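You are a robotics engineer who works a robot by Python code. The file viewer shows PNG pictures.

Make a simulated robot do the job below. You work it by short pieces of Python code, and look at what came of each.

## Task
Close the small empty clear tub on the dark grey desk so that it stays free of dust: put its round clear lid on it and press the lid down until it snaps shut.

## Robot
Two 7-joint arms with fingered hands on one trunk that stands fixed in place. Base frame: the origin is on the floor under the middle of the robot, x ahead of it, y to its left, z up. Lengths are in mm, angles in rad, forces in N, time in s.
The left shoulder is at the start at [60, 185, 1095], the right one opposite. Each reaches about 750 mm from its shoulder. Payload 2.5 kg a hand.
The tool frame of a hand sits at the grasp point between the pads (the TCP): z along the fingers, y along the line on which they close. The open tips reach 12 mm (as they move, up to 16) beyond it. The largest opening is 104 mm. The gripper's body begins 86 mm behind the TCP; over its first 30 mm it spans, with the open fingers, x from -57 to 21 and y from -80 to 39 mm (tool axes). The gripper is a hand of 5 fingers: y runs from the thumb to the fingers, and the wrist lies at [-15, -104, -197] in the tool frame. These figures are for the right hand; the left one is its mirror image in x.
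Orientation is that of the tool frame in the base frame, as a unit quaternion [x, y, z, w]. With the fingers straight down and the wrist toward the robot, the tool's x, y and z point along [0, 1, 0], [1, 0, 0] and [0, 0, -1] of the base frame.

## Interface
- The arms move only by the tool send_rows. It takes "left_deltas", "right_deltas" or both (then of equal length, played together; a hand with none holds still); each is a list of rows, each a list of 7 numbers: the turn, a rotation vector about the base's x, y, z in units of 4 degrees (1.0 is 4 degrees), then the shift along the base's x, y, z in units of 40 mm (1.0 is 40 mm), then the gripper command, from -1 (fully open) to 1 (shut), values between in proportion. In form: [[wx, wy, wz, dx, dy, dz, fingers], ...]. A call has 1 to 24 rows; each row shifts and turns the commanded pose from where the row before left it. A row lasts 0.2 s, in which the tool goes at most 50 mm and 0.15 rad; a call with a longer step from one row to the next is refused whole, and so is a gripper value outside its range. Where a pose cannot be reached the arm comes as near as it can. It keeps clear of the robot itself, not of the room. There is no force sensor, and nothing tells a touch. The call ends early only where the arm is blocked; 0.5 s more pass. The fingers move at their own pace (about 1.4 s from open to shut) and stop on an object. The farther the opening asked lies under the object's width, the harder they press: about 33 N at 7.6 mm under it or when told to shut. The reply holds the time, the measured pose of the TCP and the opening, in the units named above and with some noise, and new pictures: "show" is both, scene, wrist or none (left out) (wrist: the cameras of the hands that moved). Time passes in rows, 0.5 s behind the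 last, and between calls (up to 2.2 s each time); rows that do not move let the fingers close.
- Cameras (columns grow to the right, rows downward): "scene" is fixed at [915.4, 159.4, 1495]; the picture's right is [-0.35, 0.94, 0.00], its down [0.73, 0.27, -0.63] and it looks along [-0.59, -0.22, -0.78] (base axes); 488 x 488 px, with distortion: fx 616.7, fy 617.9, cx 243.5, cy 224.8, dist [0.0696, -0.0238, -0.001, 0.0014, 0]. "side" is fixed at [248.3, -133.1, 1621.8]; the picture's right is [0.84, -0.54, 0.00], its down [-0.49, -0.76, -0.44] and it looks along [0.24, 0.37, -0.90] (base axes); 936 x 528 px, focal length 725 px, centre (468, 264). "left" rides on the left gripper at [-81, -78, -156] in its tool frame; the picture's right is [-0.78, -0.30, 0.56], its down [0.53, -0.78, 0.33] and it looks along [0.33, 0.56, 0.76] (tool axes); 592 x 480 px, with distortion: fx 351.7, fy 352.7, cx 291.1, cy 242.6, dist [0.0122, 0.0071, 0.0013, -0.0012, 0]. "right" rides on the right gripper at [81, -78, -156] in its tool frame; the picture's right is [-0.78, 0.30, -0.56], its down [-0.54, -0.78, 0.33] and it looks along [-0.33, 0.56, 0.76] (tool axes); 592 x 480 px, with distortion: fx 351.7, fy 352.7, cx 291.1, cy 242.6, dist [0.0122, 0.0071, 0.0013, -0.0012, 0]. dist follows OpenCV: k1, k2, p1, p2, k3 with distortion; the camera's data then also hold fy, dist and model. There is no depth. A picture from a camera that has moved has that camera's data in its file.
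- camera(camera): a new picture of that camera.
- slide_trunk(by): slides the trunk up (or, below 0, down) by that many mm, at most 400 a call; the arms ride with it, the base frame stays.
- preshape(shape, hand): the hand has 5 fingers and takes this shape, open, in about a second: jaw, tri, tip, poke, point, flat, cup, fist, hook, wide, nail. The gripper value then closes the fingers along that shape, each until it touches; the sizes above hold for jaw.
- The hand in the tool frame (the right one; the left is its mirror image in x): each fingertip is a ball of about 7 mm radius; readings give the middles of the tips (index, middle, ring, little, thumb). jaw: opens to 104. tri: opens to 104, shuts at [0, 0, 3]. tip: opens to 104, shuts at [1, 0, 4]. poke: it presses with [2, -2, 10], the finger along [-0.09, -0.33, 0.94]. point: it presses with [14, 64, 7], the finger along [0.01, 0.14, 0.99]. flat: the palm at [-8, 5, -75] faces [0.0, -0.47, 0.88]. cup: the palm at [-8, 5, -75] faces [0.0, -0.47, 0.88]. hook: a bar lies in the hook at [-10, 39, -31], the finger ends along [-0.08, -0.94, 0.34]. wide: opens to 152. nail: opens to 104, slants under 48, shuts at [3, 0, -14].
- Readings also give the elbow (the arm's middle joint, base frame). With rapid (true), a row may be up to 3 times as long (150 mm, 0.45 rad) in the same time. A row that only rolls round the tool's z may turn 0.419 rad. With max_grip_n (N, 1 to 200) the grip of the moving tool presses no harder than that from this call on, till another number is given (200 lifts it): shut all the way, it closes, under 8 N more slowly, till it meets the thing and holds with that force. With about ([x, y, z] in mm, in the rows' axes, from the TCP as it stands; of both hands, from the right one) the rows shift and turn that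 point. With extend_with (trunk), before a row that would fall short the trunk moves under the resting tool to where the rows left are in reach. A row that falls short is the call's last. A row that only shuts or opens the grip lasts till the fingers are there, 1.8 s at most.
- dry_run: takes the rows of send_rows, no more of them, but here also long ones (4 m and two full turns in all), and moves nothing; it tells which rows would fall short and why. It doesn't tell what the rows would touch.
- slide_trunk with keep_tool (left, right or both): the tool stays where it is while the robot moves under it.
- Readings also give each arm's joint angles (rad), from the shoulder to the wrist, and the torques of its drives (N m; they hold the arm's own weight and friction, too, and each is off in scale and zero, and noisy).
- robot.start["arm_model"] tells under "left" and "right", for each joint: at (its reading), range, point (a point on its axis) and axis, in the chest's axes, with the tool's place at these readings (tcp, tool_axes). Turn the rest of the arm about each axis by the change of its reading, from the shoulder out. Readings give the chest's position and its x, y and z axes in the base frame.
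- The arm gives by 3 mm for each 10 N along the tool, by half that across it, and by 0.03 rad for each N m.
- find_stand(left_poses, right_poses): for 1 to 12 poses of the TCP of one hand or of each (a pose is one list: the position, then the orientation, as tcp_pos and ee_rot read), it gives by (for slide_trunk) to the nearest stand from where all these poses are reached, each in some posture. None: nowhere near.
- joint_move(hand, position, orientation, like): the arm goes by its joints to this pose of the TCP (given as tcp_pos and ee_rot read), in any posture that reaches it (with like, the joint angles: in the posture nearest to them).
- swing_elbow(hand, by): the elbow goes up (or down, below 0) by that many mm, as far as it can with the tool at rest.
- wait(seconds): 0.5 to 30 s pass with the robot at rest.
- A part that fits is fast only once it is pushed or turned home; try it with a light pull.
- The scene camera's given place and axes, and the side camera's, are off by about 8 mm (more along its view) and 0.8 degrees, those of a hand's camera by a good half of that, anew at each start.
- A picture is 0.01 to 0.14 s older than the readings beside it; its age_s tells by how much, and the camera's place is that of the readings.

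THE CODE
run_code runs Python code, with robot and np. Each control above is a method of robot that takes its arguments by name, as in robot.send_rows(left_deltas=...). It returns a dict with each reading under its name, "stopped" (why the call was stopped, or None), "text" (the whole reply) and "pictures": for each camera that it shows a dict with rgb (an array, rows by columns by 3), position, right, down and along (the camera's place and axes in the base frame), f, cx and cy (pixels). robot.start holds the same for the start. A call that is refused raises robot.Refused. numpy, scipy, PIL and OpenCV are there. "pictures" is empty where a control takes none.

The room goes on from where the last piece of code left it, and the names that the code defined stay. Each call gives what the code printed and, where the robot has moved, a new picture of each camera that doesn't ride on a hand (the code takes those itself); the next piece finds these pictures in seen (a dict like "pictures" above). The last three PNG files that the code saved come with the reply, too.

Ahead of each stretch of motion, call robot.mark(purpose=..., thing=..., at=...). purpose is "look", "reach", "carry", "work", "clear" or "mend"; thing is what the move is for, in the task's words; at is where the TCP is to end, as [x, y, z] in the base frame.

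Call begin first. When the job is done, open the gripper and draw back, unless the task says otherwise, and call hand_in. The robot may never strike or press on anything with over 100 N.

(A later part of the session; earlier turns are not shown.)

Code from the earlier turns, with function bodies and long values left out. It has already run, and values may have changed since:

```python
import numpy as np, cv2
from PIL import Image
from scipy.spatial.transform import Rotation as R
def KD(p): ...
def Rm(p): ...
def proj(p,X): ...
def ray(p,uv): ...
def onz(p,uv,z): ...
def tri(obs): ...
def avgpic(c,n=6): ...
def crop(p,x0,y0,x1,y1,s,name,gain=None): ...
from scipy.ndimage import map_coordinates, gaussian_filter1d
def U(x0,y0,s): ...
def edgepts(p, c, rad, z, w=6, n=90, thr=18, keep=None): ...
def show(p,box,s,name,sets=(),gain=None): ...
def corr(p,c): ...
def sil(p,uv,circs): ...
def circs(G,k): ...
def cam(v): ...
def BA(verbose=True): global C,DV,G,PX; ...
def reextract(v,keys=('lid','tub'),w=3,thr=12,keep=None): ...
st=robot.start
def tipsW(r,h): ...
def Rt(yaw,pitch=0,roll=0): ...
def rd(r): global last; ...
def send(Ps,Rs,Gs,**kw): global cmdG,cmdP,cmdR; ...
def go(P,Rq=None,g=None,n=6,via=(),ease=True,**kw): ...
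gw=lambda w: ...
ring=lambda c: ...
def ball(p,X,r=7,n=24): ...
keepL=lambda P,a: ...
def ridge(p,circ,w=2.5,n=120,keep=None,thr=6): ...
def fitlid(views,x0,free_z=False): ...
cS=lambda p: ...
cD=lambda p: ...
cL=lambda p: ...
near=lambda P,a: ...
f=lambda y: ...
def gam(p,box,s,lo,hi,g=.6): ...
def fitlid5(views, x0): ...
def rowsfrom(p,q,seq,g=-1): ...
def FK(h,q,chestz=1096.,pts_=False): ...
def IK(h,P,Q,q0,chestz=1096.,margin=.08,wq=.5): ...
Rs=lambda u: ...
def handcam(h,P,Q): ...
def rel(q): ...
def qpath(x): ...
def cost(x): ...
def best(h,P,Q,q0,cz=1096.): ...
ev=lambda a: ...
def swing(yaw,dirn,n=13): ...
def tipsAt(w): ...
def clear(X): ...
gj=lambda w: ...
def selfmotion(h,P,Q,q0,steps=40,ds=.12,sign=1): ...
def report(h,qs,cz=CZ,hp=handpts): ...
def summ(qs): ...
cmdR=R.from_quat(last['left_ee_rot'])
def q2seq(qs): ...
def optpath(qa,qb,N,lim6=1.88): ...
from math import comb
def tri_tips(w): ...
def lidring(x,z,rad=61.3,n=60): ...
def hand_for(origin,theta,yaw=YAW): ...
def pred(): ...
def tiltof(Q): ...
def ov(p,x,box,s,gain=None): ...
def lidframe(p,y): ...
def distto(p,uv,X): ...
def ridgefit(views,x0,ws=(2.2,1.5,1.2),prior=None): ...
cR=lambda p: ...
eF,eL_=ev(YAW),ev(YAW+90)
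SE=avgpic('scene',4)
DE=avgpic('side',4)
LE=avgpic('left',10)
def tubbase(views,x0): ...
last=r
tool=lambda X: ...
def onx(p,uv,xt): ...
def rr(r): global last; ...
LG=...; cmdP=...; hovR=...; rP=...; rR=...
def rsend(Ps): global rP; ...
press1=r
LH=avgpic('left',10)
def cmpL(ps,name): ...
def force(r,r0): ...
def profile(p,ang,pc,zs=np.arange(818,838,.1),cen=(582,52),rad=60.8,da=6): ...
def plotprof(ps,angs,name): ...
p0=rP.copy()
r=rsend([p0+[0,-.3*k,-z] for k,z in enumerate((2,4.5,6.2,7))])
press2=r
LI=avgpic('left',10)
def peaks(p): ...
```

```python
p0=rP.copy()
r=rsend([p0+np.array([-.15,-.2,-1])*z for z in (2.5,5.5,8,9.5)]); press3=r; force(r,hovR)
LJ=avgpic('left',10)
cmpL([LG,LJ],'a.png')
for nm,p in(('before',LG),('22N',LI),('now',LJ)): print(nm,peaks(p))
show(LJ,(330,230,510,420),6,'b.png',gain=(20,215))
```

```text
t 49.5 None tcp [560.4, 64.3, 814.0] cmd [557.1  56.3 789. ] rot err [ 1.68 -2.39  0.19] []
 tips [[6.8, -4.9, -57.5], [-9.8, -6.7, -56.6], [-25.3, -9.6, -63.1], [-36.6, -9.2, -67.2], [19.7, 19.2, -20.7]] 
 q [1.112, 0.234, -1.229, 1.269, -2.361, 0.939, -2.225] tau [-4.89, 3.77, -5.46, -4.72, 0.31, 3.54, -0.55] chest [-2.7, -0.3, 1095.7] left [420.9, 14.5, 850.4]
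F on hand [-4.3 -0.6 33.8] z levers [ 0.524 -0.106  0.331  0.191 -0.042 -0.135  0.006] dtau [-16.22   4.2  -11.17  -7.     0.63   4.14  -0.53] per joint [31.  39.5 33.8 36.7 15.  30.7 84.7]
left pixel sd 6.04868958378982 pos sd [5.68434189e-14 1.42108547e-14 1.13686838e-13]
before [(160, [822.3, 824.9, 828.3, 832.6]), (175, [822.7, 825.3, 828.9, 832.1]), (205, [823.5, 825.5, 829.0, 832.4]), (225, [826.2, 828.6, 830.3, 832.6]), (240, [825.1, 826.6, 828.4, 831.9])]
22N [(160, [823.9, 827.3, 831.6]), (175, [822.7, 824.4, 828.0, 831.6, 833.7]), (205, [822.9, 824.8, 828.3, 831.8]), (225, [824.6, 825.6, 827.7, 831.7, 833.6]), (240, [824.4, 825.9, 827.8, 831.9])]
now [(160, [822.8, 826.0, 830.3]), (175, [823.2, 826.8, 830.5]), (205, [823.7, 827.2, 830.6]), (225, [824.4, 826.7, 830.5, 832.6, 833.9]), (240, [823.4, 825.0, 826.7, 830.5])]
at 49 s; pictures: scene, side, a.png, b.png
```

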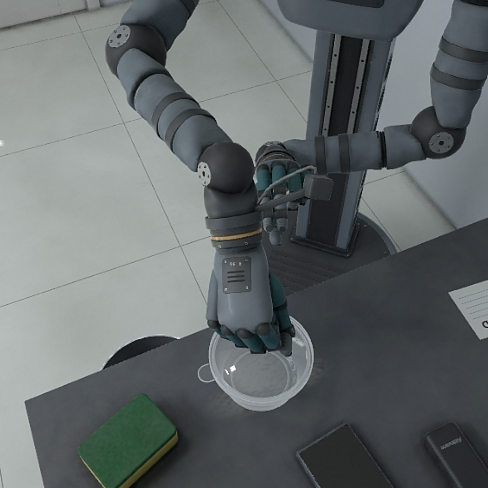

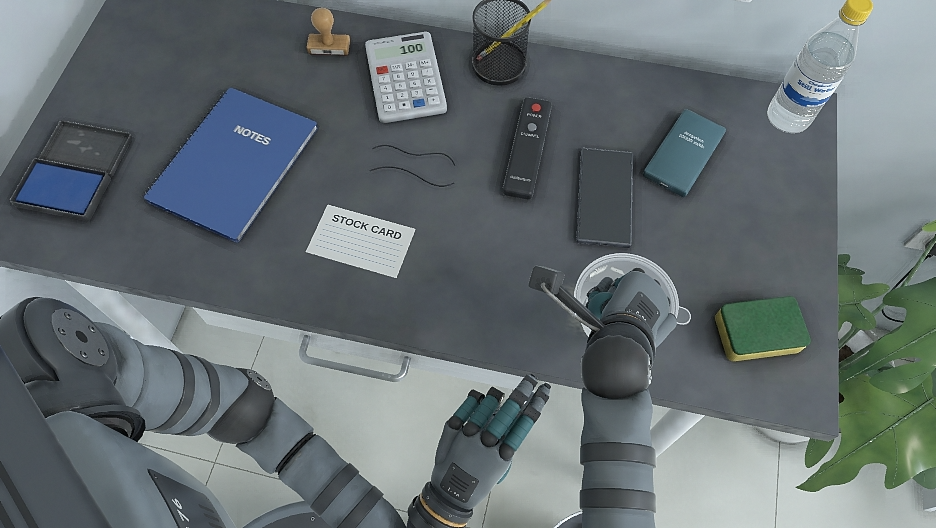

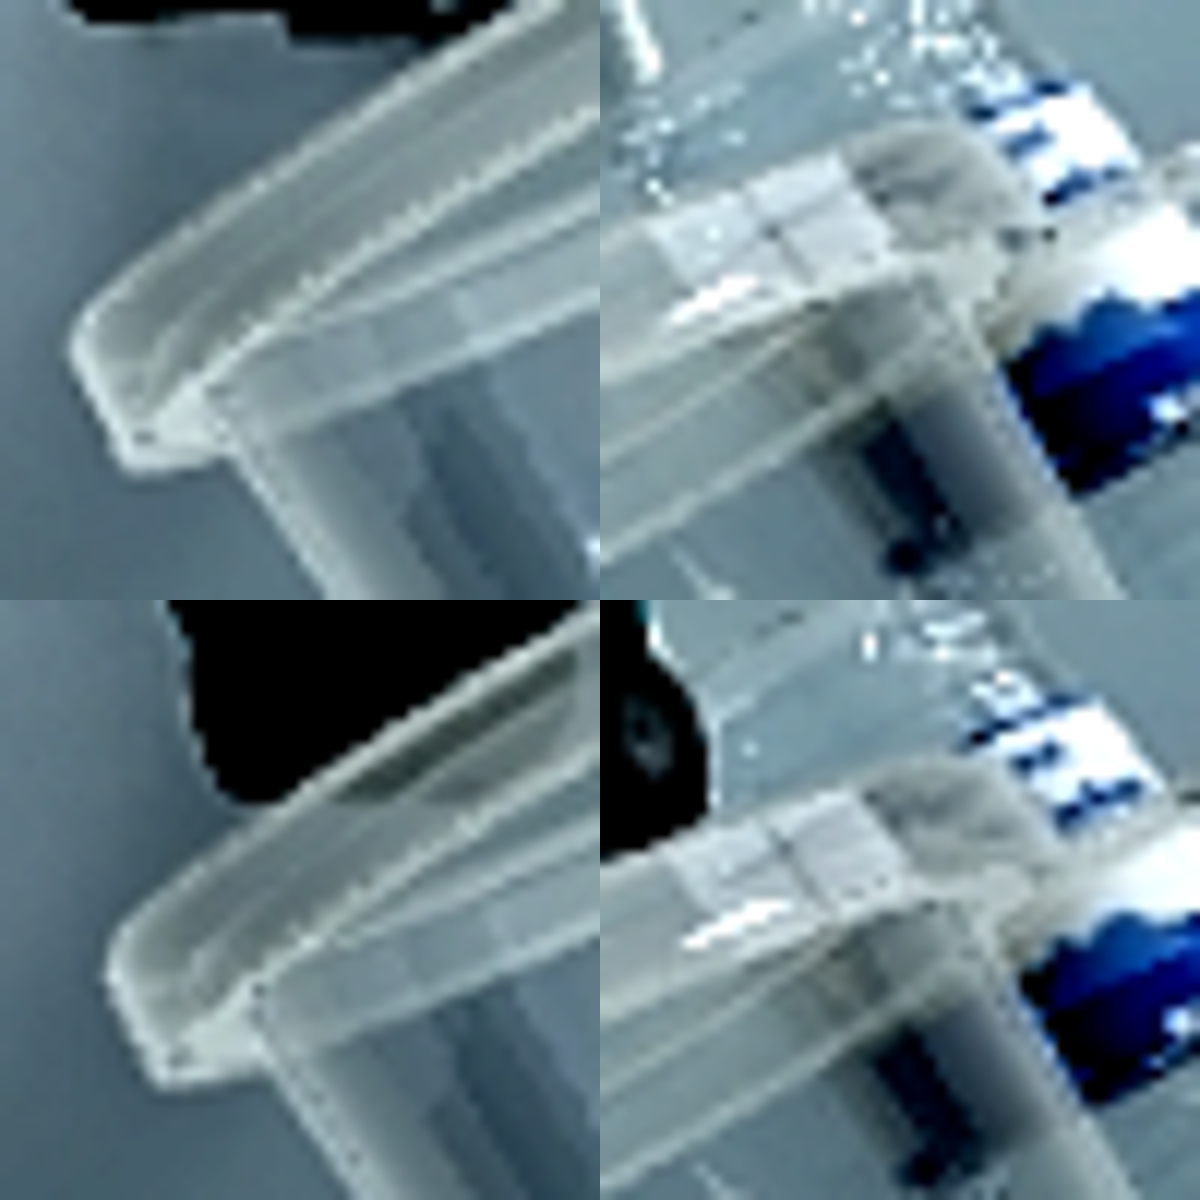

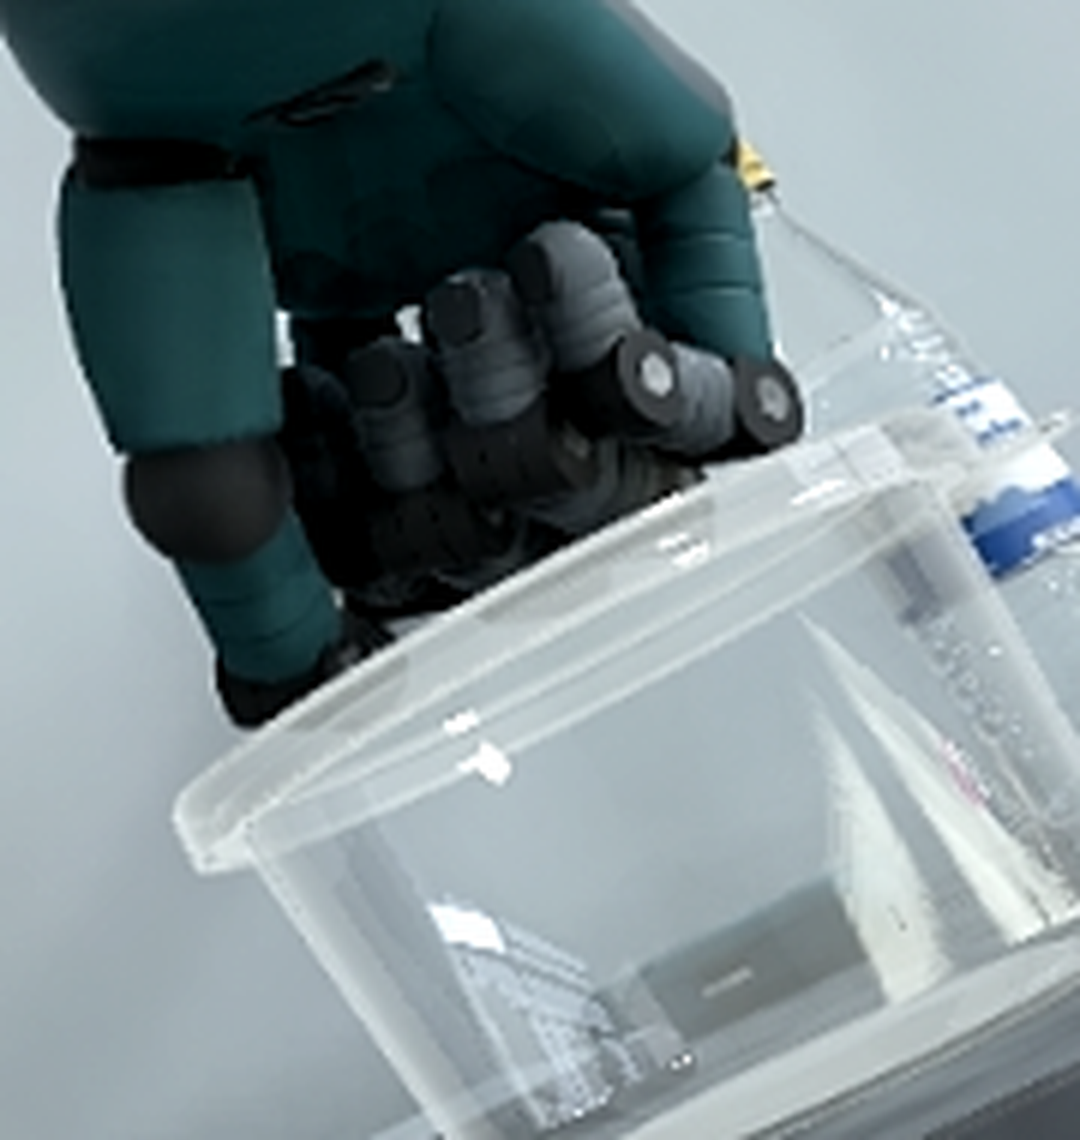

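```python
def jac(h,q):
    P,Q=FK(h,q); J=np.zeros((6,7))
    for i in range(7):
        p,r_=FK(h,q+1e-5*np.eye(7)[i]); J[:3,i]=(p-P)/1e-5/1000; J[3:,i]=(r_*Q.inv()).as_rotvec()/1e-5
    return J
def inchest(r):
    Cx=R.from_matrix(np.array(r['chest axes']).T); c=np.array(r['chest position'])
    return Cx.inv().apply(np.array(r['right_tcp_pos'])-c),Cx.inv()*R.from_quat(r['right_ee_rot']),Cx,c
cm={'hov':np.array([555.03,59.11,827.48]),'p1':np.array([558.53,59.11,805.48]),'p2':np.array([558.53,58.21,798.48]),'p3':rP}
P0c,Q0c,C0,c0=inchest(hovR); A=[];b=[]
for nm,r_ in(('p1',press1),('p2',press2),('p3',press3)):
    Pc_,Qc_,Cx,c=inchest(r_); print(nm,'chest turn',(Cx*C0.inv()).as_rotvec().round(4),(c-c0).round(1))
    d=np.r_[(Pc_-P0c-C0.inv().apply(cm[nm]-cm['hov']))/1000,(Qc_*Q0c.inv()).as_rotvec()]
    J=jac('right',np.array(r_['right_joint angles'])); dt=-(np.array(r_['right_joint torques'])-np.array(hovR['right_joint torques']))
    W=np.diag([1,1,1,.3,.3,.3]); A.append(W@np.c_[J[:,:2]@dt[:2],J[:,2:4]@dt[2:4],J[:,4:]@dt[4:]]); b.append(W@d); print('   defl',(d*1000).round(1))
from scipy.optimize import nnls
c_,res=nnls(np.vstack(A),np.concatenate(b)); print('compliance rad/Nm',c_,res,(np.vstack(A)@c_*1000).round(1)[-6:],(b[-1]*1000).round(1))
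Cq=np.diag([c_[0]]*2+[c_[1]]*2+[c_[2]]*3)
for h in('left','right'):
    J=jac(h,np.array(st[h+'_joint angles'])); print(h,'start pose mm/10N, rad/Nm',(np.diag(J@Cq@J.T)*[1e4,1e4,1e4,1,1,1]).round(3))
print(press3['text'])
```

```text
p1 chest turn [ 0.0003 -0.0019 -0.0001] [-0.9  0.4 -1. ]
   defl [  1.6   1.8   8.    8.5 -13.3   2. ]
p2 chest turn [ 0.0005 -0.0035 -0.    ] [-2.6 -0.2 -0.6]
   defl [  4.2   3.8  13.9  15.  -20.1   4.9]
p3 chest turn [ 0.0006 -0.0052 -0.    ] [-6.6  0.3 -0.7]
   defl [ 10.    5.7  21.5  23.9 -33.3   5.6]
compliance rad/Nm [0.0017086  0.00139805 0.00033119] 0.004195207196905194 [  7.1   7.6  21.9   6.4 -10.6   2.6] [ 10.    5.7  21.5   7.2 -10.    1.7]
left start pose mm/10N, rad/Nm [3.840e-01 2.674e+00 3.378e+00 1.000e-03 3.000e-03 3.000e-03]
right start pose mm/10N, rad/Nm [7.400e-01 4.099e+00 4.815e+00 1.000e-03 3.000e-03 3.000e-03]
time: 49.5
left_tcp_pos: [420.9, 14.5, 850.4]
left_ee_rot: [0.422, 0.618, 0.562, 0.351]
left_gripper_width: 22.4
left_shape: tri
left_fingertips: [[-9.3, 17.8, 3.5], [7.7, 18.7, 3.5], [24.1, -7.1, -56.3], [36.2, -7.9, -62.1], [-0.1, -18.8, 2.1]]
left_joint angles: [0.298, 0.065, -1.339, 1.365, -1.763, -1.737, 1.648]
left_joint torques: [7.49, -3.73, 1.24, 5.8, -0.84, -0.15, -0.04]
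left_elbow: [142.6, 182.3, 836.5]
right_tcp_pos: [560.4, 64.3, 814.0]
right_ee_rot: [0.617, 0.77, 0.117, -0.108]
right_gripper_width: 0.0
right_shape: fist
right_fingertips: [[6.8, -4.9, -57.5], [-9.8, -6.7, -56.6], [-25.3, -9.6, -63.1], [-36.6, -9.2, -67.2], [19.7, 19.2, -20.7]]
right_joint angles: [1.112, 0.234, -1.229, 1.269, -2.361, 0.939, -2.225]
right_joint torques: [-4.89, 3.77, -5.46, -4.72, 0.31, 3.54, -0.55]
right_elbow: [302.5, -226.5, 981.8]
right joints allow a turn about the tool's z of: [1.222, -0.349]
trunk travel left (down, up): [-650.0, 200.0]
chest position: [-2.7, -0.3, 1095.7]
chest axes: [[1.0, 0.0, 0.0016], [0.0, 1.0, 0.0009], [-0.0016, -0.0009, 1.0]]
at 49 s; pictures: none, as the robot has not moved
```

```python
p0=rP.copy()
r=rsend([p0+np.array([-.15,-.2,-1])*z for z in (2.5,5.5,7.5,8.5)]); press4=r; force(r,hovR)
LK=avgpic('left',10)
cmpL([LG,LK],'a.png')
for nm,p in(('before',LG),('now',LK)): print(nm,peaks(p))
show(LK,(330,230,510,420),6,'b.png',gain=(20,215))
```

```text
t 50.6 stopped in row 4 (right hand): the arm was blocked; the commanded pose is now the measured one tcp [567.3, 66.1, 821.3] cmd [555.8  54.6 780.5] rot err [ 2.89 -3.68  0.3 ] ['stopped in row 4 (right hand): the arm was blocked; the commanded pose is now the measured one']
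 tips [[5.8, -6.1, -57.9], [-8.7, -6.8, -57.1], [-24.6, -9.8, -62.5], [-36.6, -9.2, -67.2], [17.9, 13.4, -13.8]] 
 q [1.119, 0.244, -1.225, 1.29, -2.374, 0.922, -2.211] tau [4.1, 0.41, 0.71, -0.2, 0.2, 1.38, -0.41] chest [2.4, -1.7, 1094.8] left [424.7, 14.9, 849.6]
F on hand [-0.2 -1.  14.3] z levers [ 0.52  -0.105  0.336  0.188 -0.04  -0.134  0.008] dtau [-7.23  0.84 -5.   -2.48  0.52  1.98 -0.39] per joint [13.9  8.  14.9 13.2 12.9 14.7 48. ]
left pixel sd 6.730725149470265 pos sd [0.12 0.03 0.06]
before [(160, [822.3, 824.9, 828.3, 832.6]), (175, [822.7, 825.3, 828.9, 832.1]), (205, [823.5, 825.5, 829.0, 832.4]), (225, [826.2, 828.6, 830.3, 832.6]), (240, [825.1, 826.6, 828.4, 831.9])]
now [(160, [824.2, 827.6, 831.7]), (175, [822.8, 824.6, 828.2, 831.7]), (205, [824.8, 828.2, 831.8]), (225, [824.6, 825.7, 827.8, 829.6, 831.8]), (240, [824.4, 826.1, 827.8, 831.6])]
at 51 s; pictures: scene, side, a.png, b.png
```

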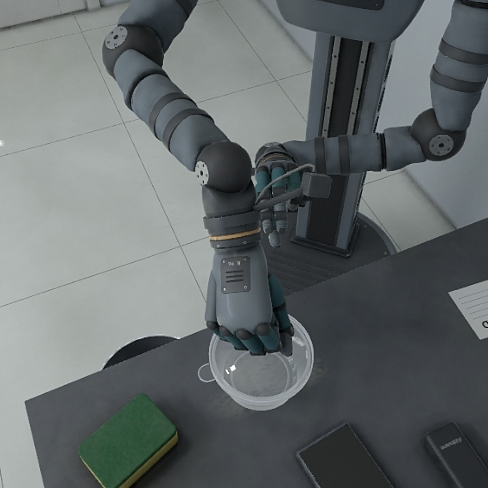

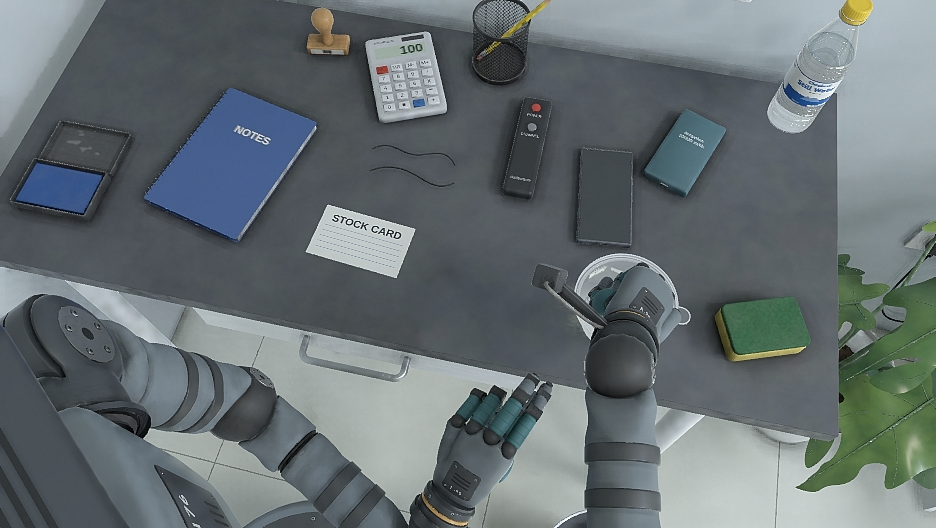

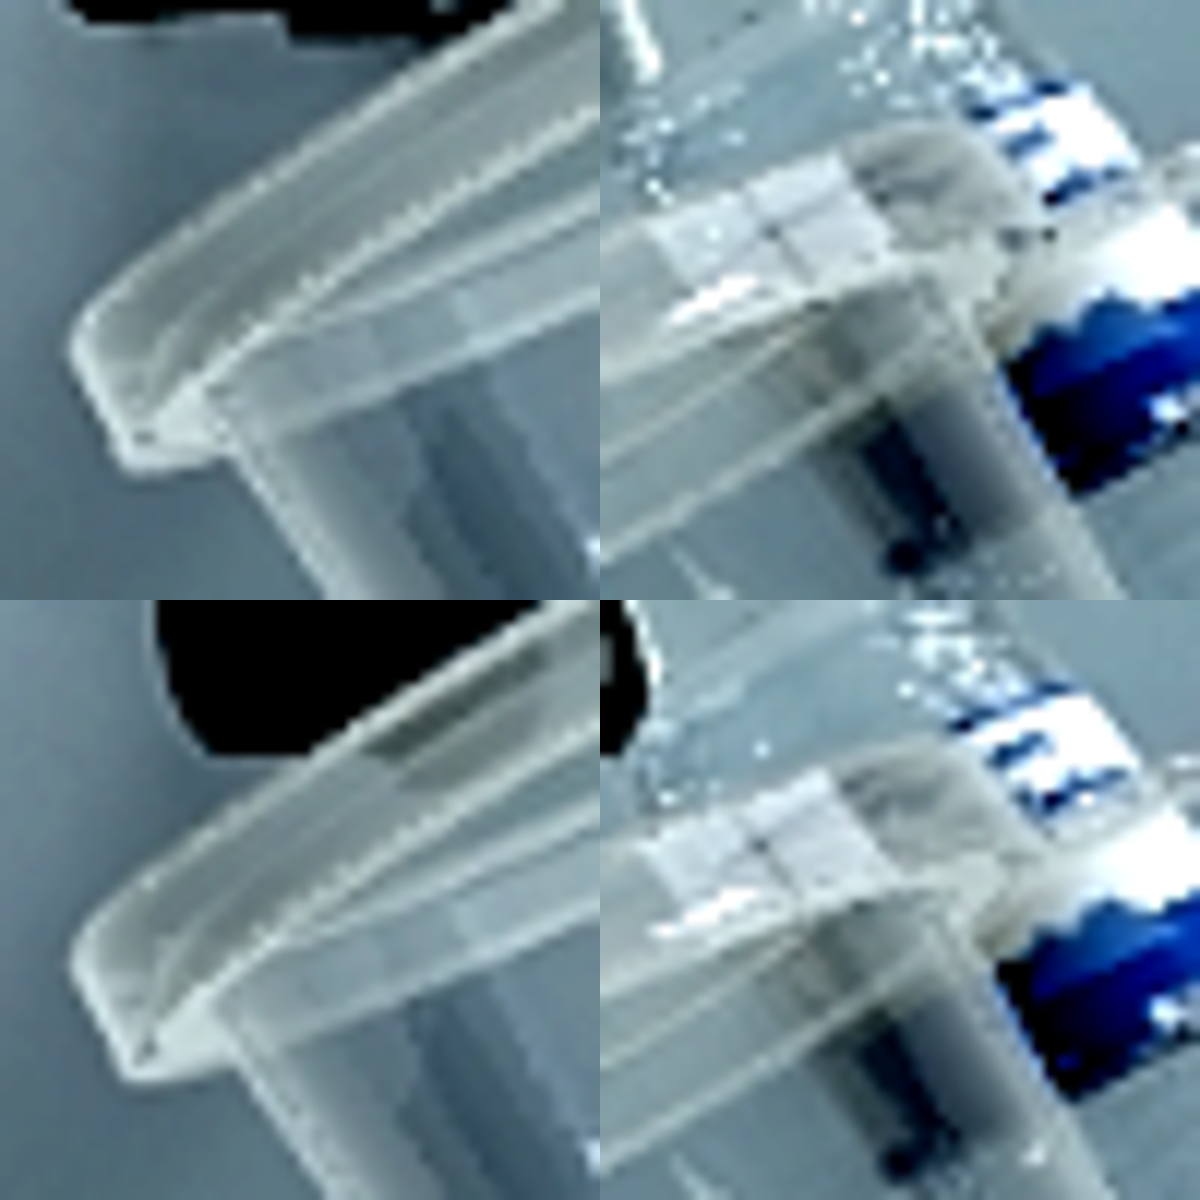

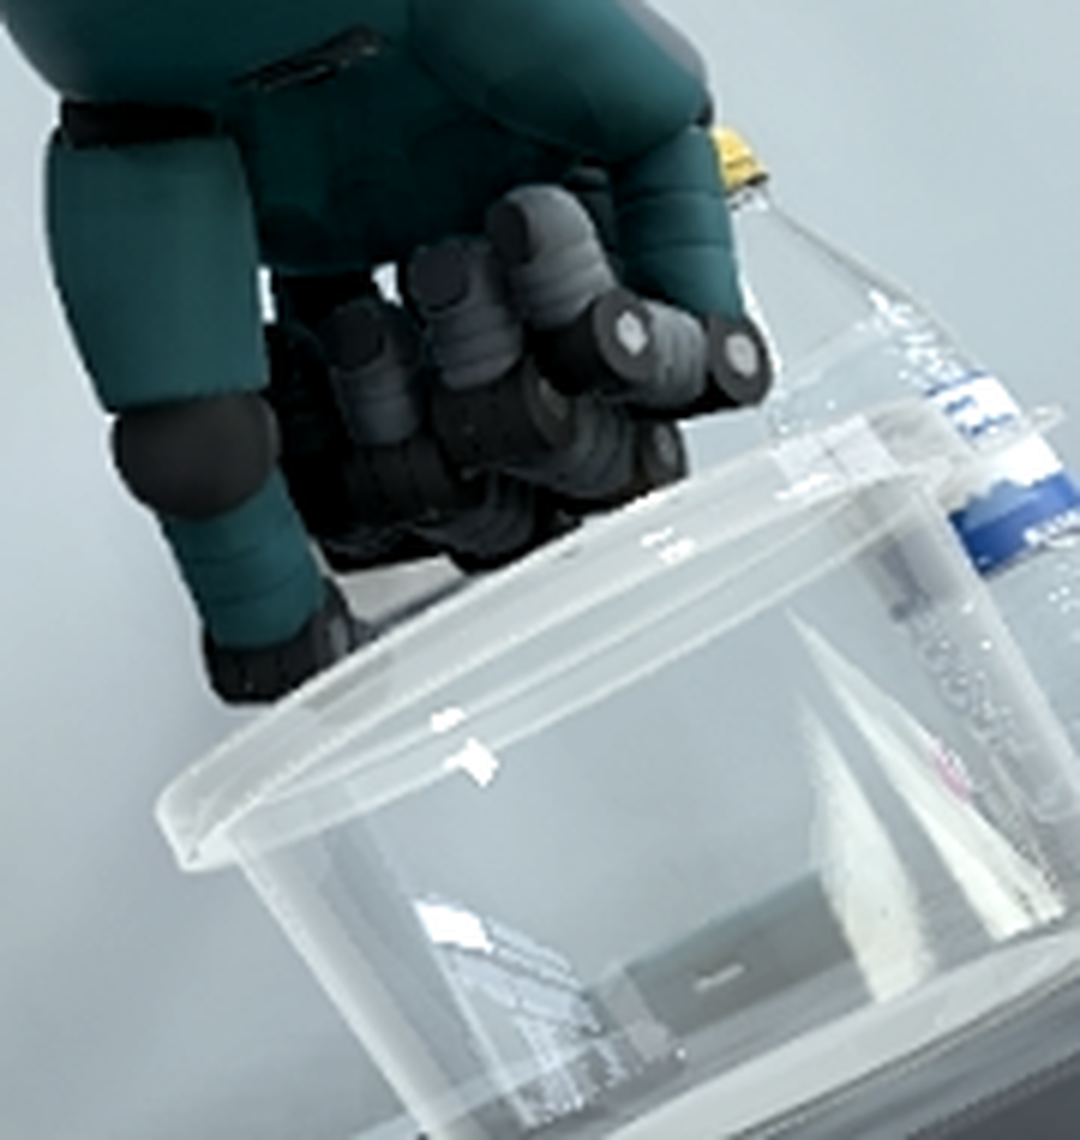

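```python
rP=np.array(last['right_tcp_pos'],float); rR=R.from_quat(last['right_ee_rot'])
robot.mark(purpose='clear',thing='round clear lid',at=[560,45,890])
p0=rP.copy()
r=rsend([p0+d for d in ([0,0,4],[0,0,13],[-1,-3,28],[-3,-9,45],[-5,-16,60],[-7,-21,69])]); up=r
LM=avgpic('left',10); SM=avgpic('scene',6); DM=avgpic('side',6)
cmpL([LG,LM],'a.png')
for nm,p in(('before',LG),('now',LM)): print(nm,peaks(p),ridgefit([(cL(p),None)],[582,51.5,825.3,0,0],ws=(1.5,1.2,1.))[:3])
print('S+D now',fitlid5([(cS(SM),lambda P,a:325<P[1]<388),(cD(DM),lambda P,a:P[1]<325)],[584,52,825,0,0])[:3])
print('S+D before',fitlid5([(cS(SE),lambda P,a:325<P[1]<388),(cD(DE),lambda P,a:P[1]<325)],[584,52,825,0,0])[:3])
print('tub',tubbase([cS(SM)],[583.5,52]),tubbase([cS(SE)],[583.5,52]))
Image.fromarray(np.hstack([gam(SE,(195,330,325,415),6,50,190,1),gam(SM,(195,330,325,415),6,50,190,1)])).save('b.png')
plotprof([LG,LM],[175,205,225],'c.png')
```

```text
t 52.9 None tcp [556.4, 42.9, 880.4] cmd [560.3  45.1 890.3] rot err [-0.82  0.66 -0.07] []
 tips [[5.8, -6.1, -57.9], [-8.7, -6.8, -57.1], [-24.6, -9.9, -63.5], [-36.6, -9.2, -67.2], [18.7, 17.3, -18.8]] 
 q [1.218, 0.34, -1.185, 1.456, -2.269, 1.084, -2.196] tau [11.41, -1.14, 6.07, 1.81, -0.28, -0.75, -0.05] chest [4.3, 0.4, 1094.2] left [423.9, 14.9, 850.4]
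left pixel sd 7.646967491078111 pos sd [0.00000000e+00 0.00000000e+00 1.13686838e-13]
scene pixel sd 0.6755736381056728 pos sd [0. 0. 0.]
side pixel sd 0.7055201109662117 pos sd [2.84217094e-14 0.00000000e+00 0.00000000e+00]
before [(160, [822.3, 824.9, 828.3, 832.6]), (175, [822.7, 825.3, 828.9, 832.1]), (205, [823.5, 825.5, 829.0, 832.4]), (225, [826.2, 828.6, 830.3, 832.6]), (240, [825.1, 826.6, 828.4, 831.9])] (array([5.8143e+02, 5.1930e+01, 8.2545e+02, 9.0000e-02, 1.3000e-01]), np.float64(0.11), [72, 74])
now [(160, [825.0, 828.5, 832.7]), (175, [823.5, 825.3, 829.0, 832.2]), (205, [825.4, 828.9, 832.4]), (225, [825.2, 826.2, 828.4, 830.1, 832.5]), (240, [824.9, 826.5, 828.3, 831.7])] (array([5.7876e+02, 5.0360e+01, 8.2452e+02, 9.0000e-02, 8.0000e-02]), np.float64(0.11), [69, 75])
S+D now (array([5.8206e+02, 5.2560e+01, 8.2506e+02, 4.0000e-02, 3.6000e-01]), array([0.09, 0.06, 0.23, 0.37, 0.29]), np.float64(0.13485944403667874))
S+D before (array([ 5.8323e+02,  5.1450e+01,  8.2504e+02, -1.0000e-01,  1.0000e-02]), array([0.08, 0.06, 0.21, 0.3 , 0.25]), np.float64(0.12352844653040565))
tub (array([581.73,  51.99,  35.42]), [97]) (array([582.9 ,  51.4 ,  35.38]), [102])
at 53 s; pictures: scene, side, a.png, b.png, c.png
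```

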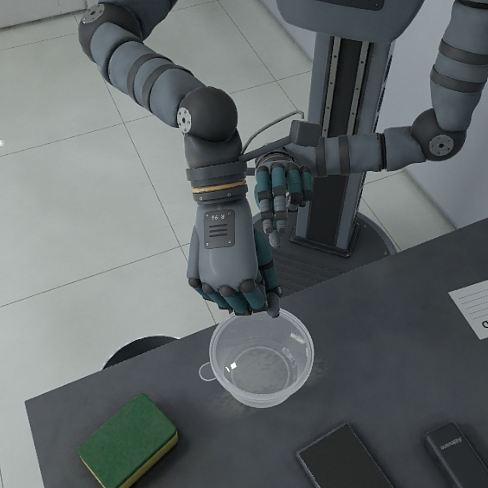

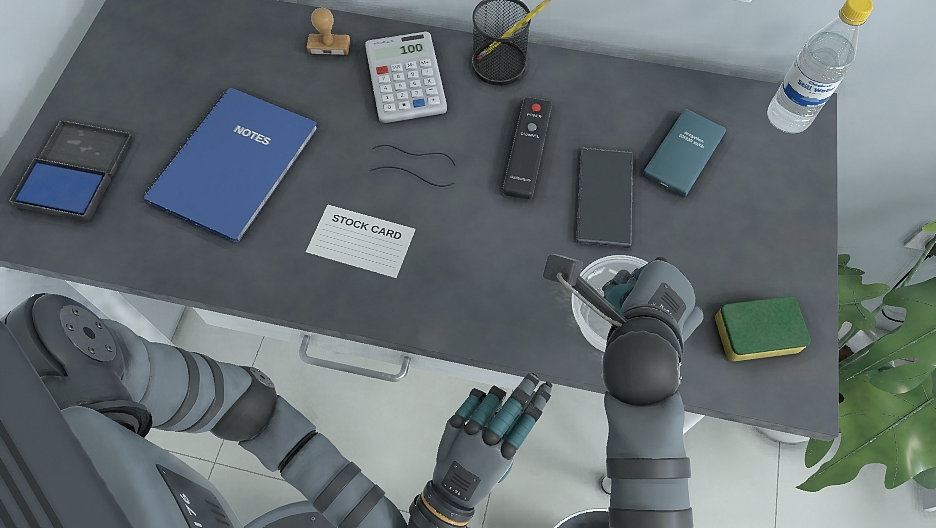

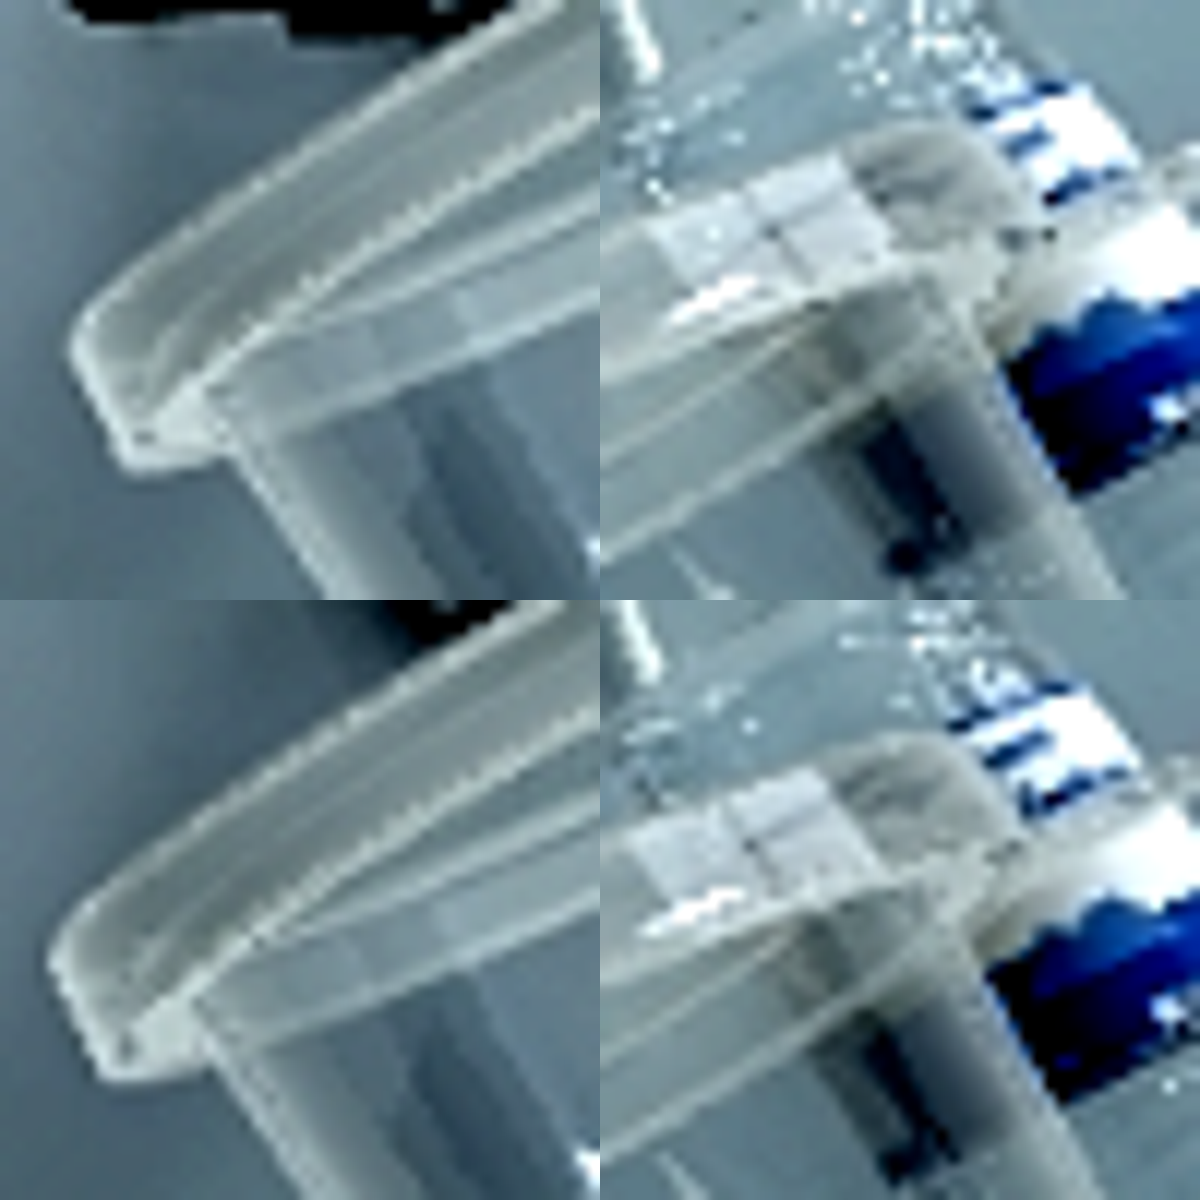

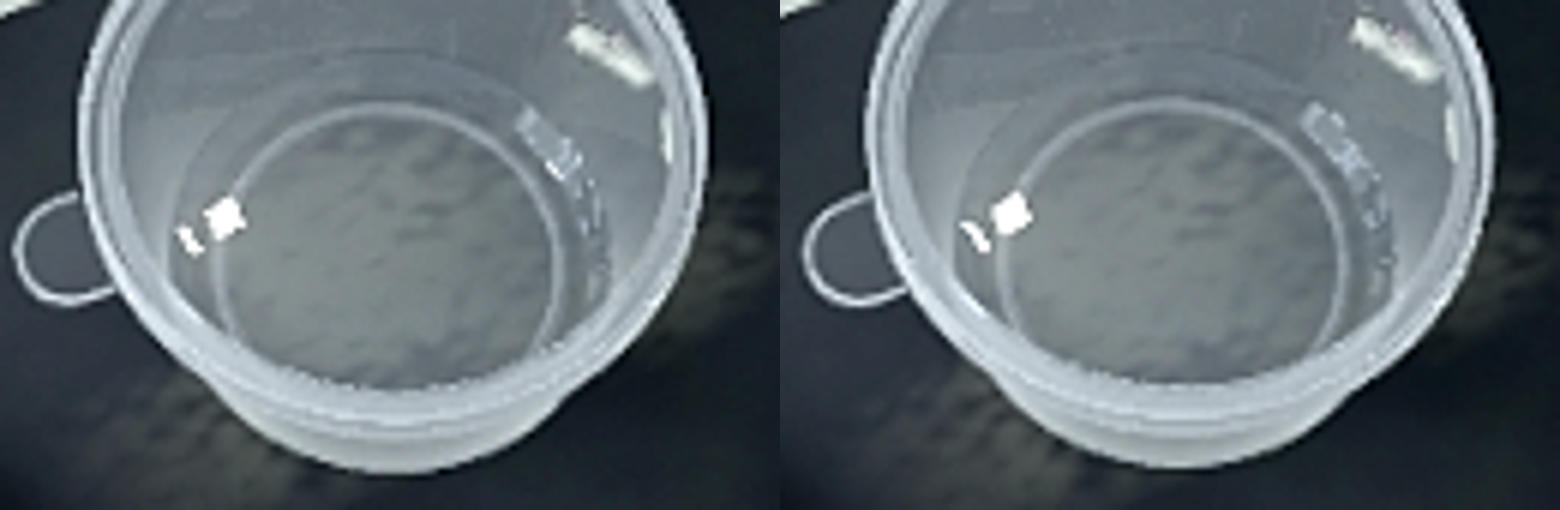

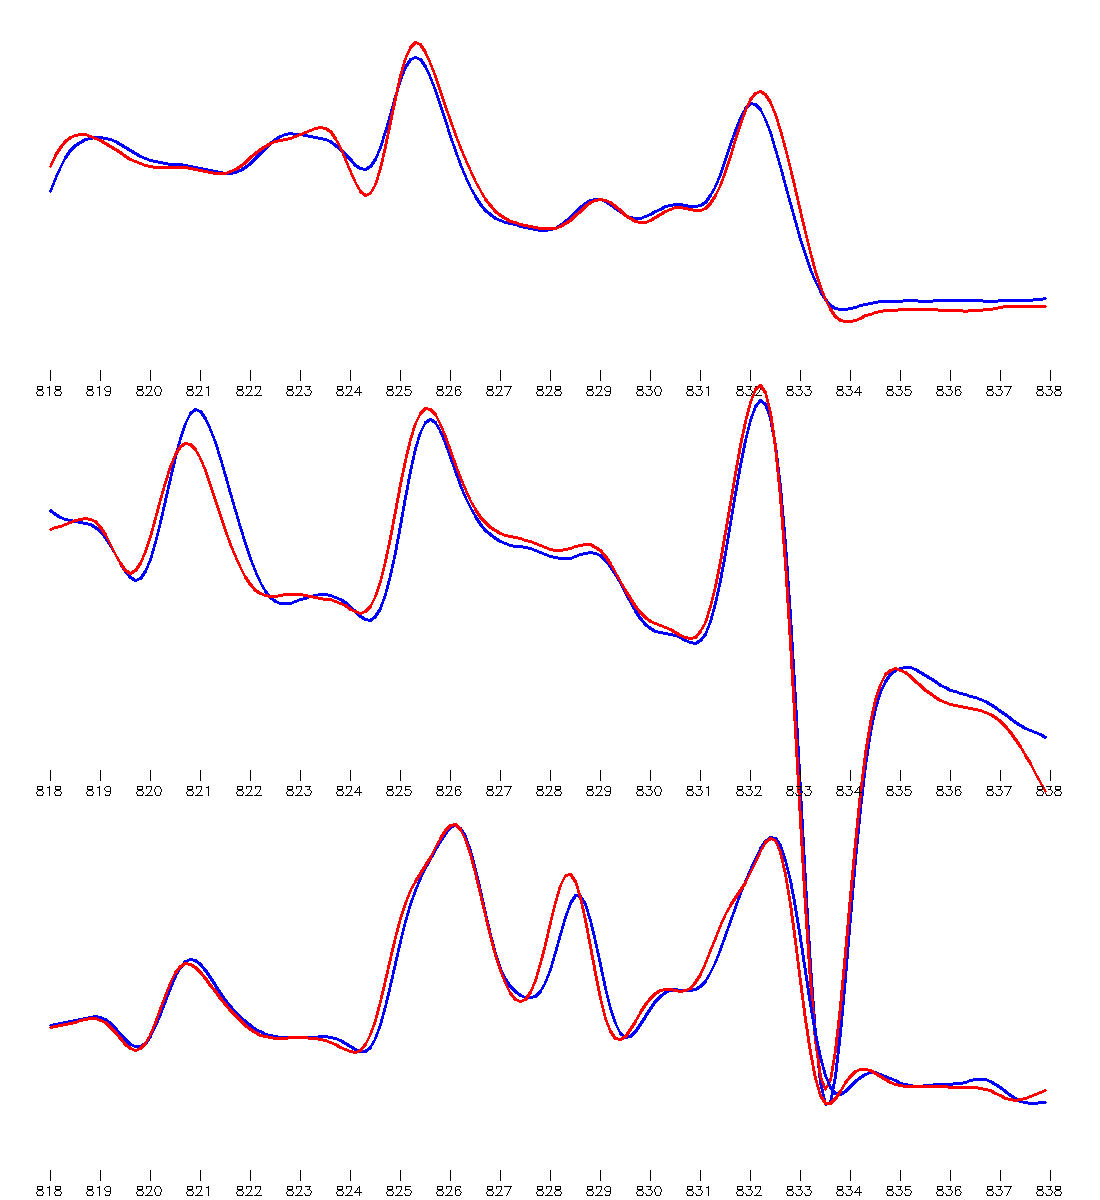

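```python
tubN=np.array([582.0,52.4]); thumb_t=np.array([-0.1,-18.6,2.2]); offL=np.array([1.9,-0.3,0.4])
Pt=np.r_[tubN,814.5]-63*eF-cmdR.apply(thumb_t)+offL; print(Pt)
n=7; t=np.arange(1,n+1)/n; u=.7*(1-np.cos(np.pi*t))/2+.3*t
cp=[cmdP,Pt-45*eF,Pt]
Ps=[sum(comb(2,i)*(1-s_)**(2-i)*s_**i*cp[i] for i in range(3)) for s_ in u]+[Pt+[0,0,z] for z in (2,4.5,6.5,7.5)]
d=robot.dry_run(left_deltas=rowsfrom(cmdP,cmdR,[(P,cmdR) for P in Ps],gj(21))); print(d['text'][:200])
if 'every row' in d['text']:
    robot.mark(purpose='work',thing='round clear lid',at=[float(round(v)) for v in Ps[-1]])
    r=send(Ps,[cmdR]*len(Ps),[gj(21)]*len(Ps)); test=r
    LN=avgpic('left',8); SN=avgpic('scene',4); p=cL(LN)
    rings=[(proj(p,ring((*tubN,z,rad))),col) for z,rad,col in((825.2,60.8,(255,0,0)),(831.8,60.8,(255,0,0)),(770.8,35.5,(0,200,0)),(773.3,45.9,(0,200,0)))]
    show(LN,(230,260,520,480),5,'a.png',rings,gain=(40,210))
    Image.fromarray(np.hstack([gam(SM,(195,300,325,415),6,50,190,1),gam(SN,(195,300,325,415),6,50,190,1)])).save('b.png')
    print('tub base',tubbase([cS(SN)],[582,52]),tubbase([cS(SM)],[582,52]))
```

```text
[526.70388879  25.74656279 833.61231914]
every row is in reach
left fingertips at the last pose, as now bent (base frame): [[536.0, 19.0, 858.0], [529.0, 34.0, 858.0], [464.0, 26.0, 842.0], [454.0, 33.0, 842.0], [525.0, 26.0, 822.0]]
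t 55.3 stopped None tcp [528.7, 25.0, 841.0] cmd [526.7  25.7 841.1] rot err deg [-0.46  0.19  0.08] w 22.4
 tips tool [[-9.3, 17.8, 3.5], [7.7, 18.7, 3.5], [24.1, -7.1, -56.3], [36.2, -7.9, -62.1], [0.3, -19.3, 3.0]]
 tips base [[537.9, 18.1, 857.8], [531.3, 33.7, 859.4], [467.1, 24.4, 842.1], [456.9, 33.1, 842.5], [528.8, 26.3, 821.5]]
 q [0.543, -0.024, -1.318, 0.991, -1.546, -1.649, 1.885] tau [11.48, -3.39, 1.41, 4.87, -0.83, -0.43, -0.05] chest [4.5, -0.3, 1096.4]
left pixel sd 6.455226074510526 pos sd [5.68434189e-14 1.42108547e-14 1.13686838e-13]
scene pixel sd 0.6154515115753044 pos sd [0. 0. 0.]
tub base (array([578.81,  51.01,  35.79]), [85]) (array([581.72,  52.  ,  35.42]), [98])
at 55 s; pictures: scene, side, a.png, b.png
```

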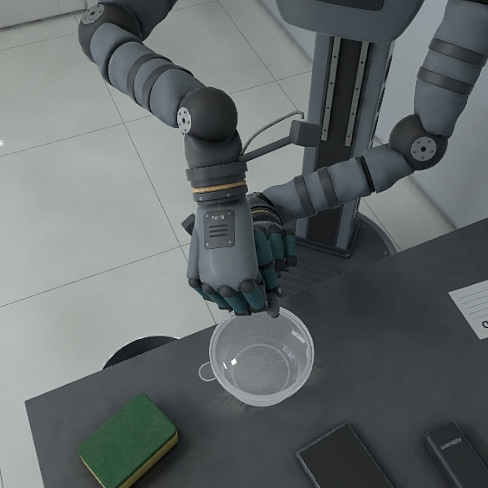

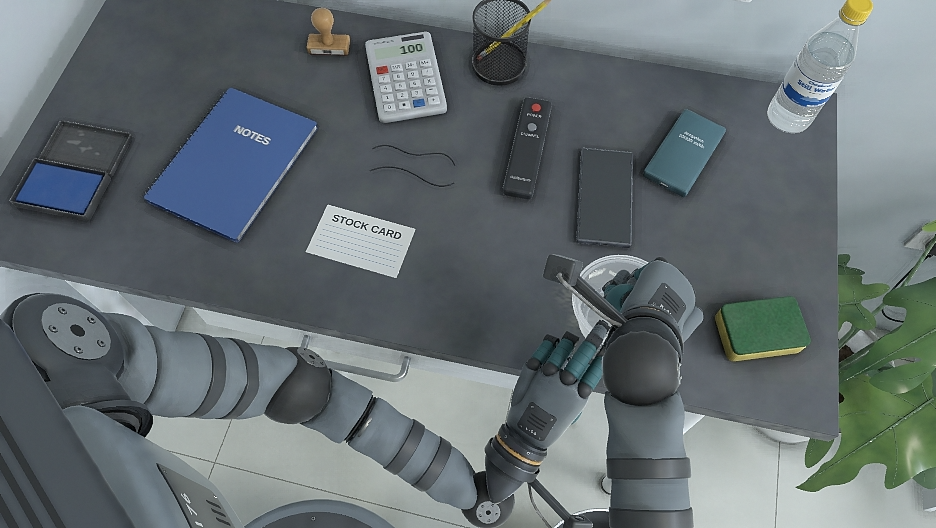

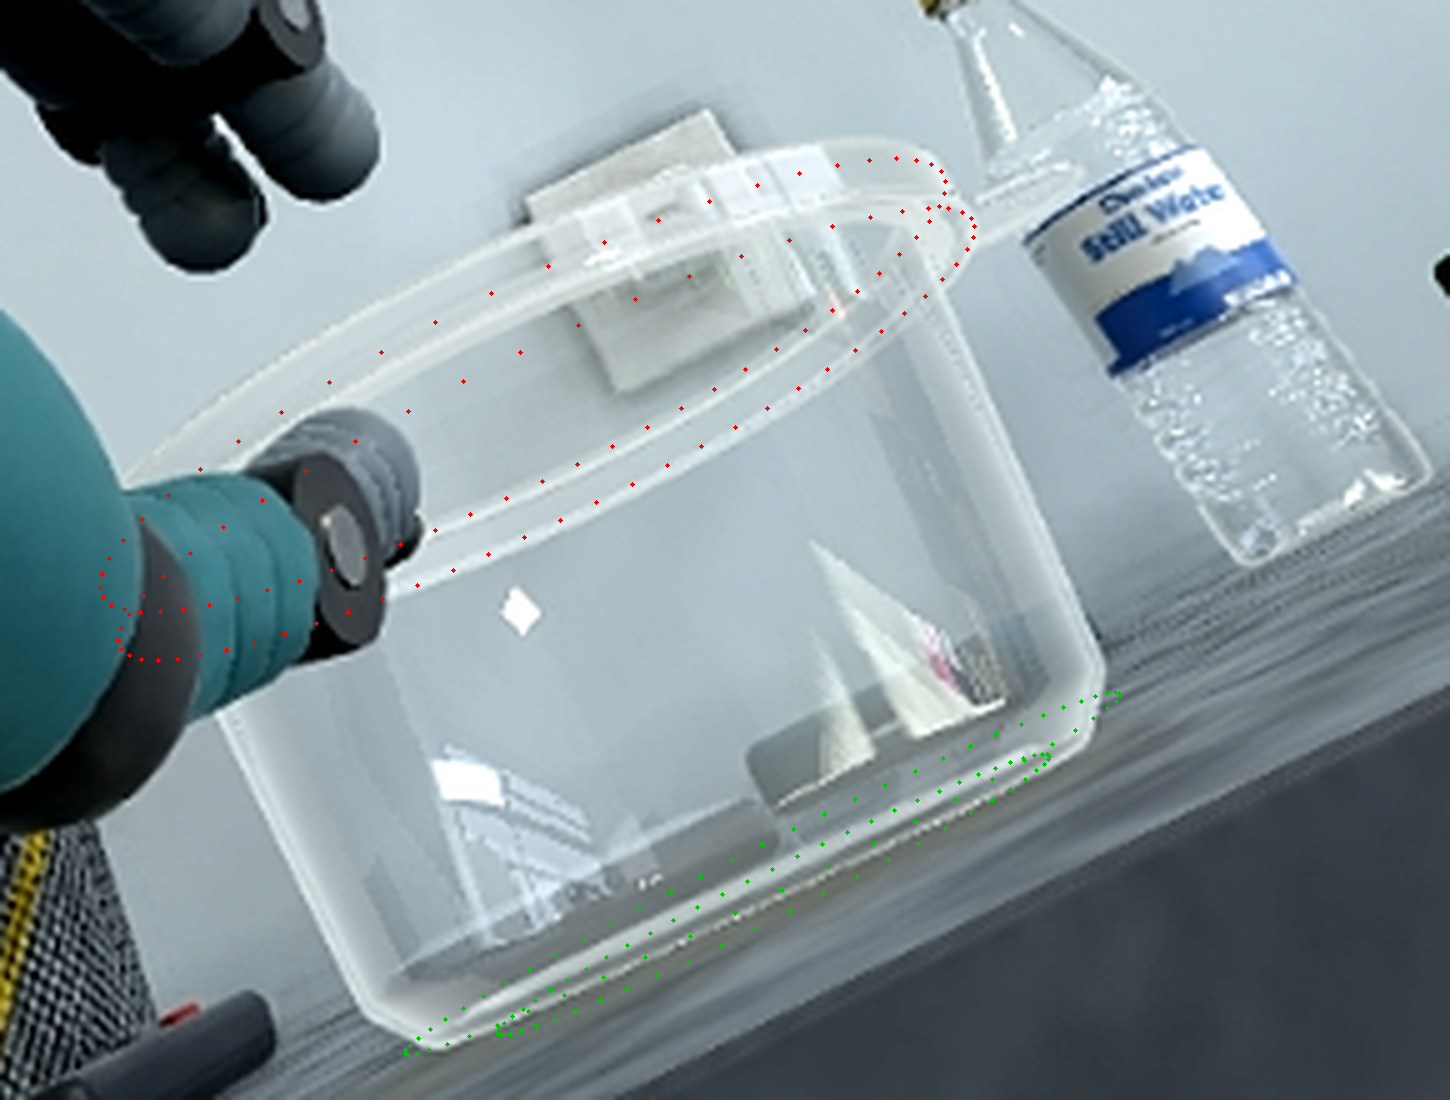

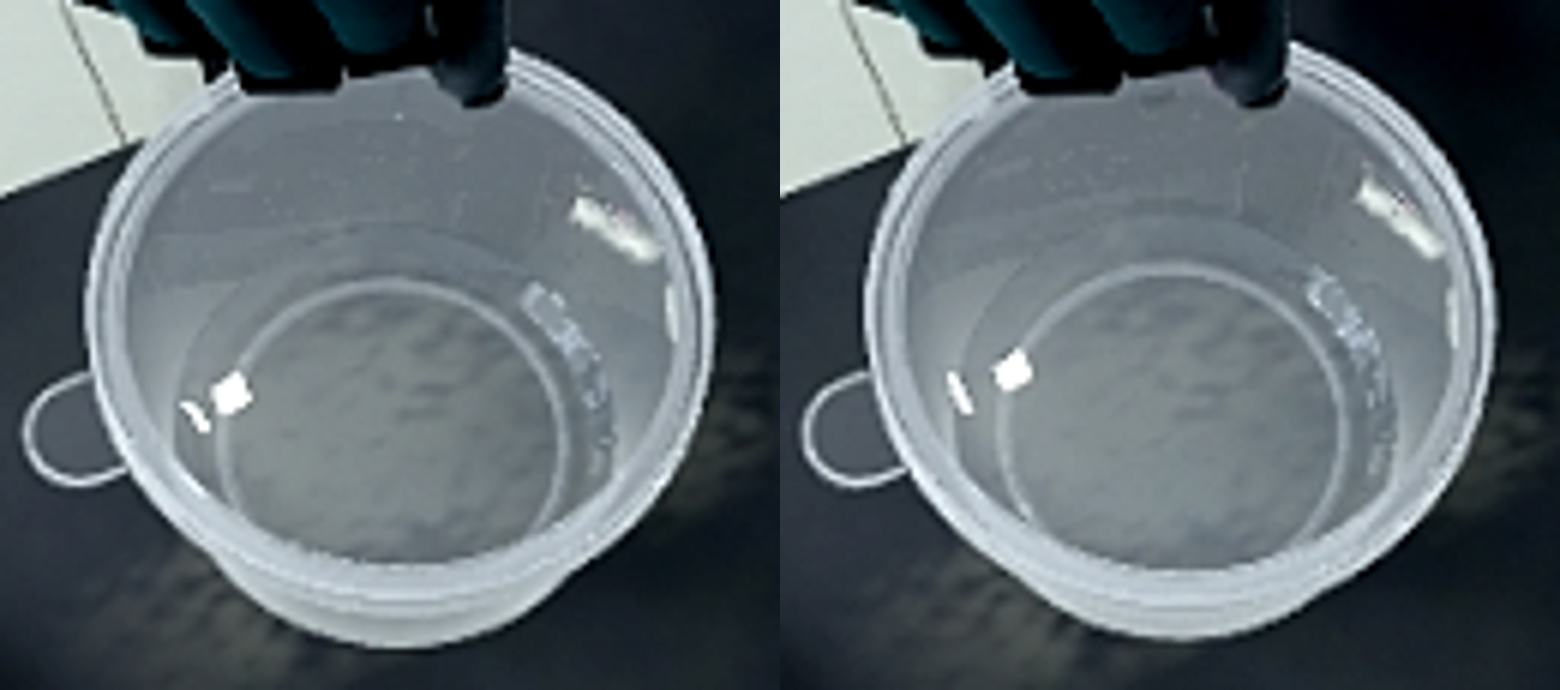

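```python
LN=avgpic('left',16); p=cL(LN)
xN=ridgefit([(p,lambda P,a:P[0]>316 or P[1]<338)],[582,52.4,827.2,-0.9,2.0],ws=(3,1.8,1.2)); print('lid',xN[:3])
xEE=ridgefit([(cL(LE),lambda P,a:P[0]>318)],[580.5,50.3,825.9,0,0],ws=(1.8,1.2,1.))[0]; print(xEE)
def unroll(p,x,angs=np.arange(170,290,.25),zs=np.arange(10,-6,-.05),rad=60.8):
    A_,Z_=np.meshgrid(np.radians(angs),zs)
    X=x[:3]+R.from_rotvec([x[3],x[4],0],degrees=True).apply(np.c_[rad*np.cos(A_).ravel(),rad*np.sin(A_).ravel(),Z_.ravel()])
    uv=proj(p,X); g=p['rgb'].astype(float).mean(2); im=map_coordinates(g,[uv[:,1],uv[:,0]],order=3).reshape(A_.shape)
    m=np.median(im); return np.clip((im-m)*5+140,0,255).astype(np.uint8)
xDD=ridgefit([(cL(LM),None)],[580.5,51.5,825,0,0],ws=(1.8,1.2,1.))[0]
ims=[cv2.resize(unroll(q,x_),None,fx=2.6,fy=1) for q,x_ in((cL(LE),xEE),(cL(LM),xDD),(p,xN[0]))]
Image.fromarray(np.vstack(ims)).save('a.png')
Image.fromarray(gam(LN,(250,290,400,385),9,130,215,1)).save('b.png')
tN=tipsW(test,'left')[4]; print('thumb rel lid (radial, z):',np.linalg.norm(tN[:2]-xN[0][:2]),R.from_rotvec([xN[0][3],xN[0][4],0],degrees=True).inv().apply(tN-xN[0][:3]))
```

```text
left pixel sd 5.1287844835170295 pos sd [1.13686838e-13 2.84217094e-14 1.13686838e-13]
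lid (array([ 5.8307e+02,  5.3110e+01,  8.2726e+02, -6.8000e-01,  2.8200e+00]), np.float64(0.11), [45, 52])
[5.8027e+02 5.0200e+01 8.2585e+02 3.0000e-01 1.9000e-01]
thumb rel lid (radial, z): 60.592261877640354 [-53.96090743 -26.76586324  -8.73689601]
at 55 s; pictures: a.png, b.png
```

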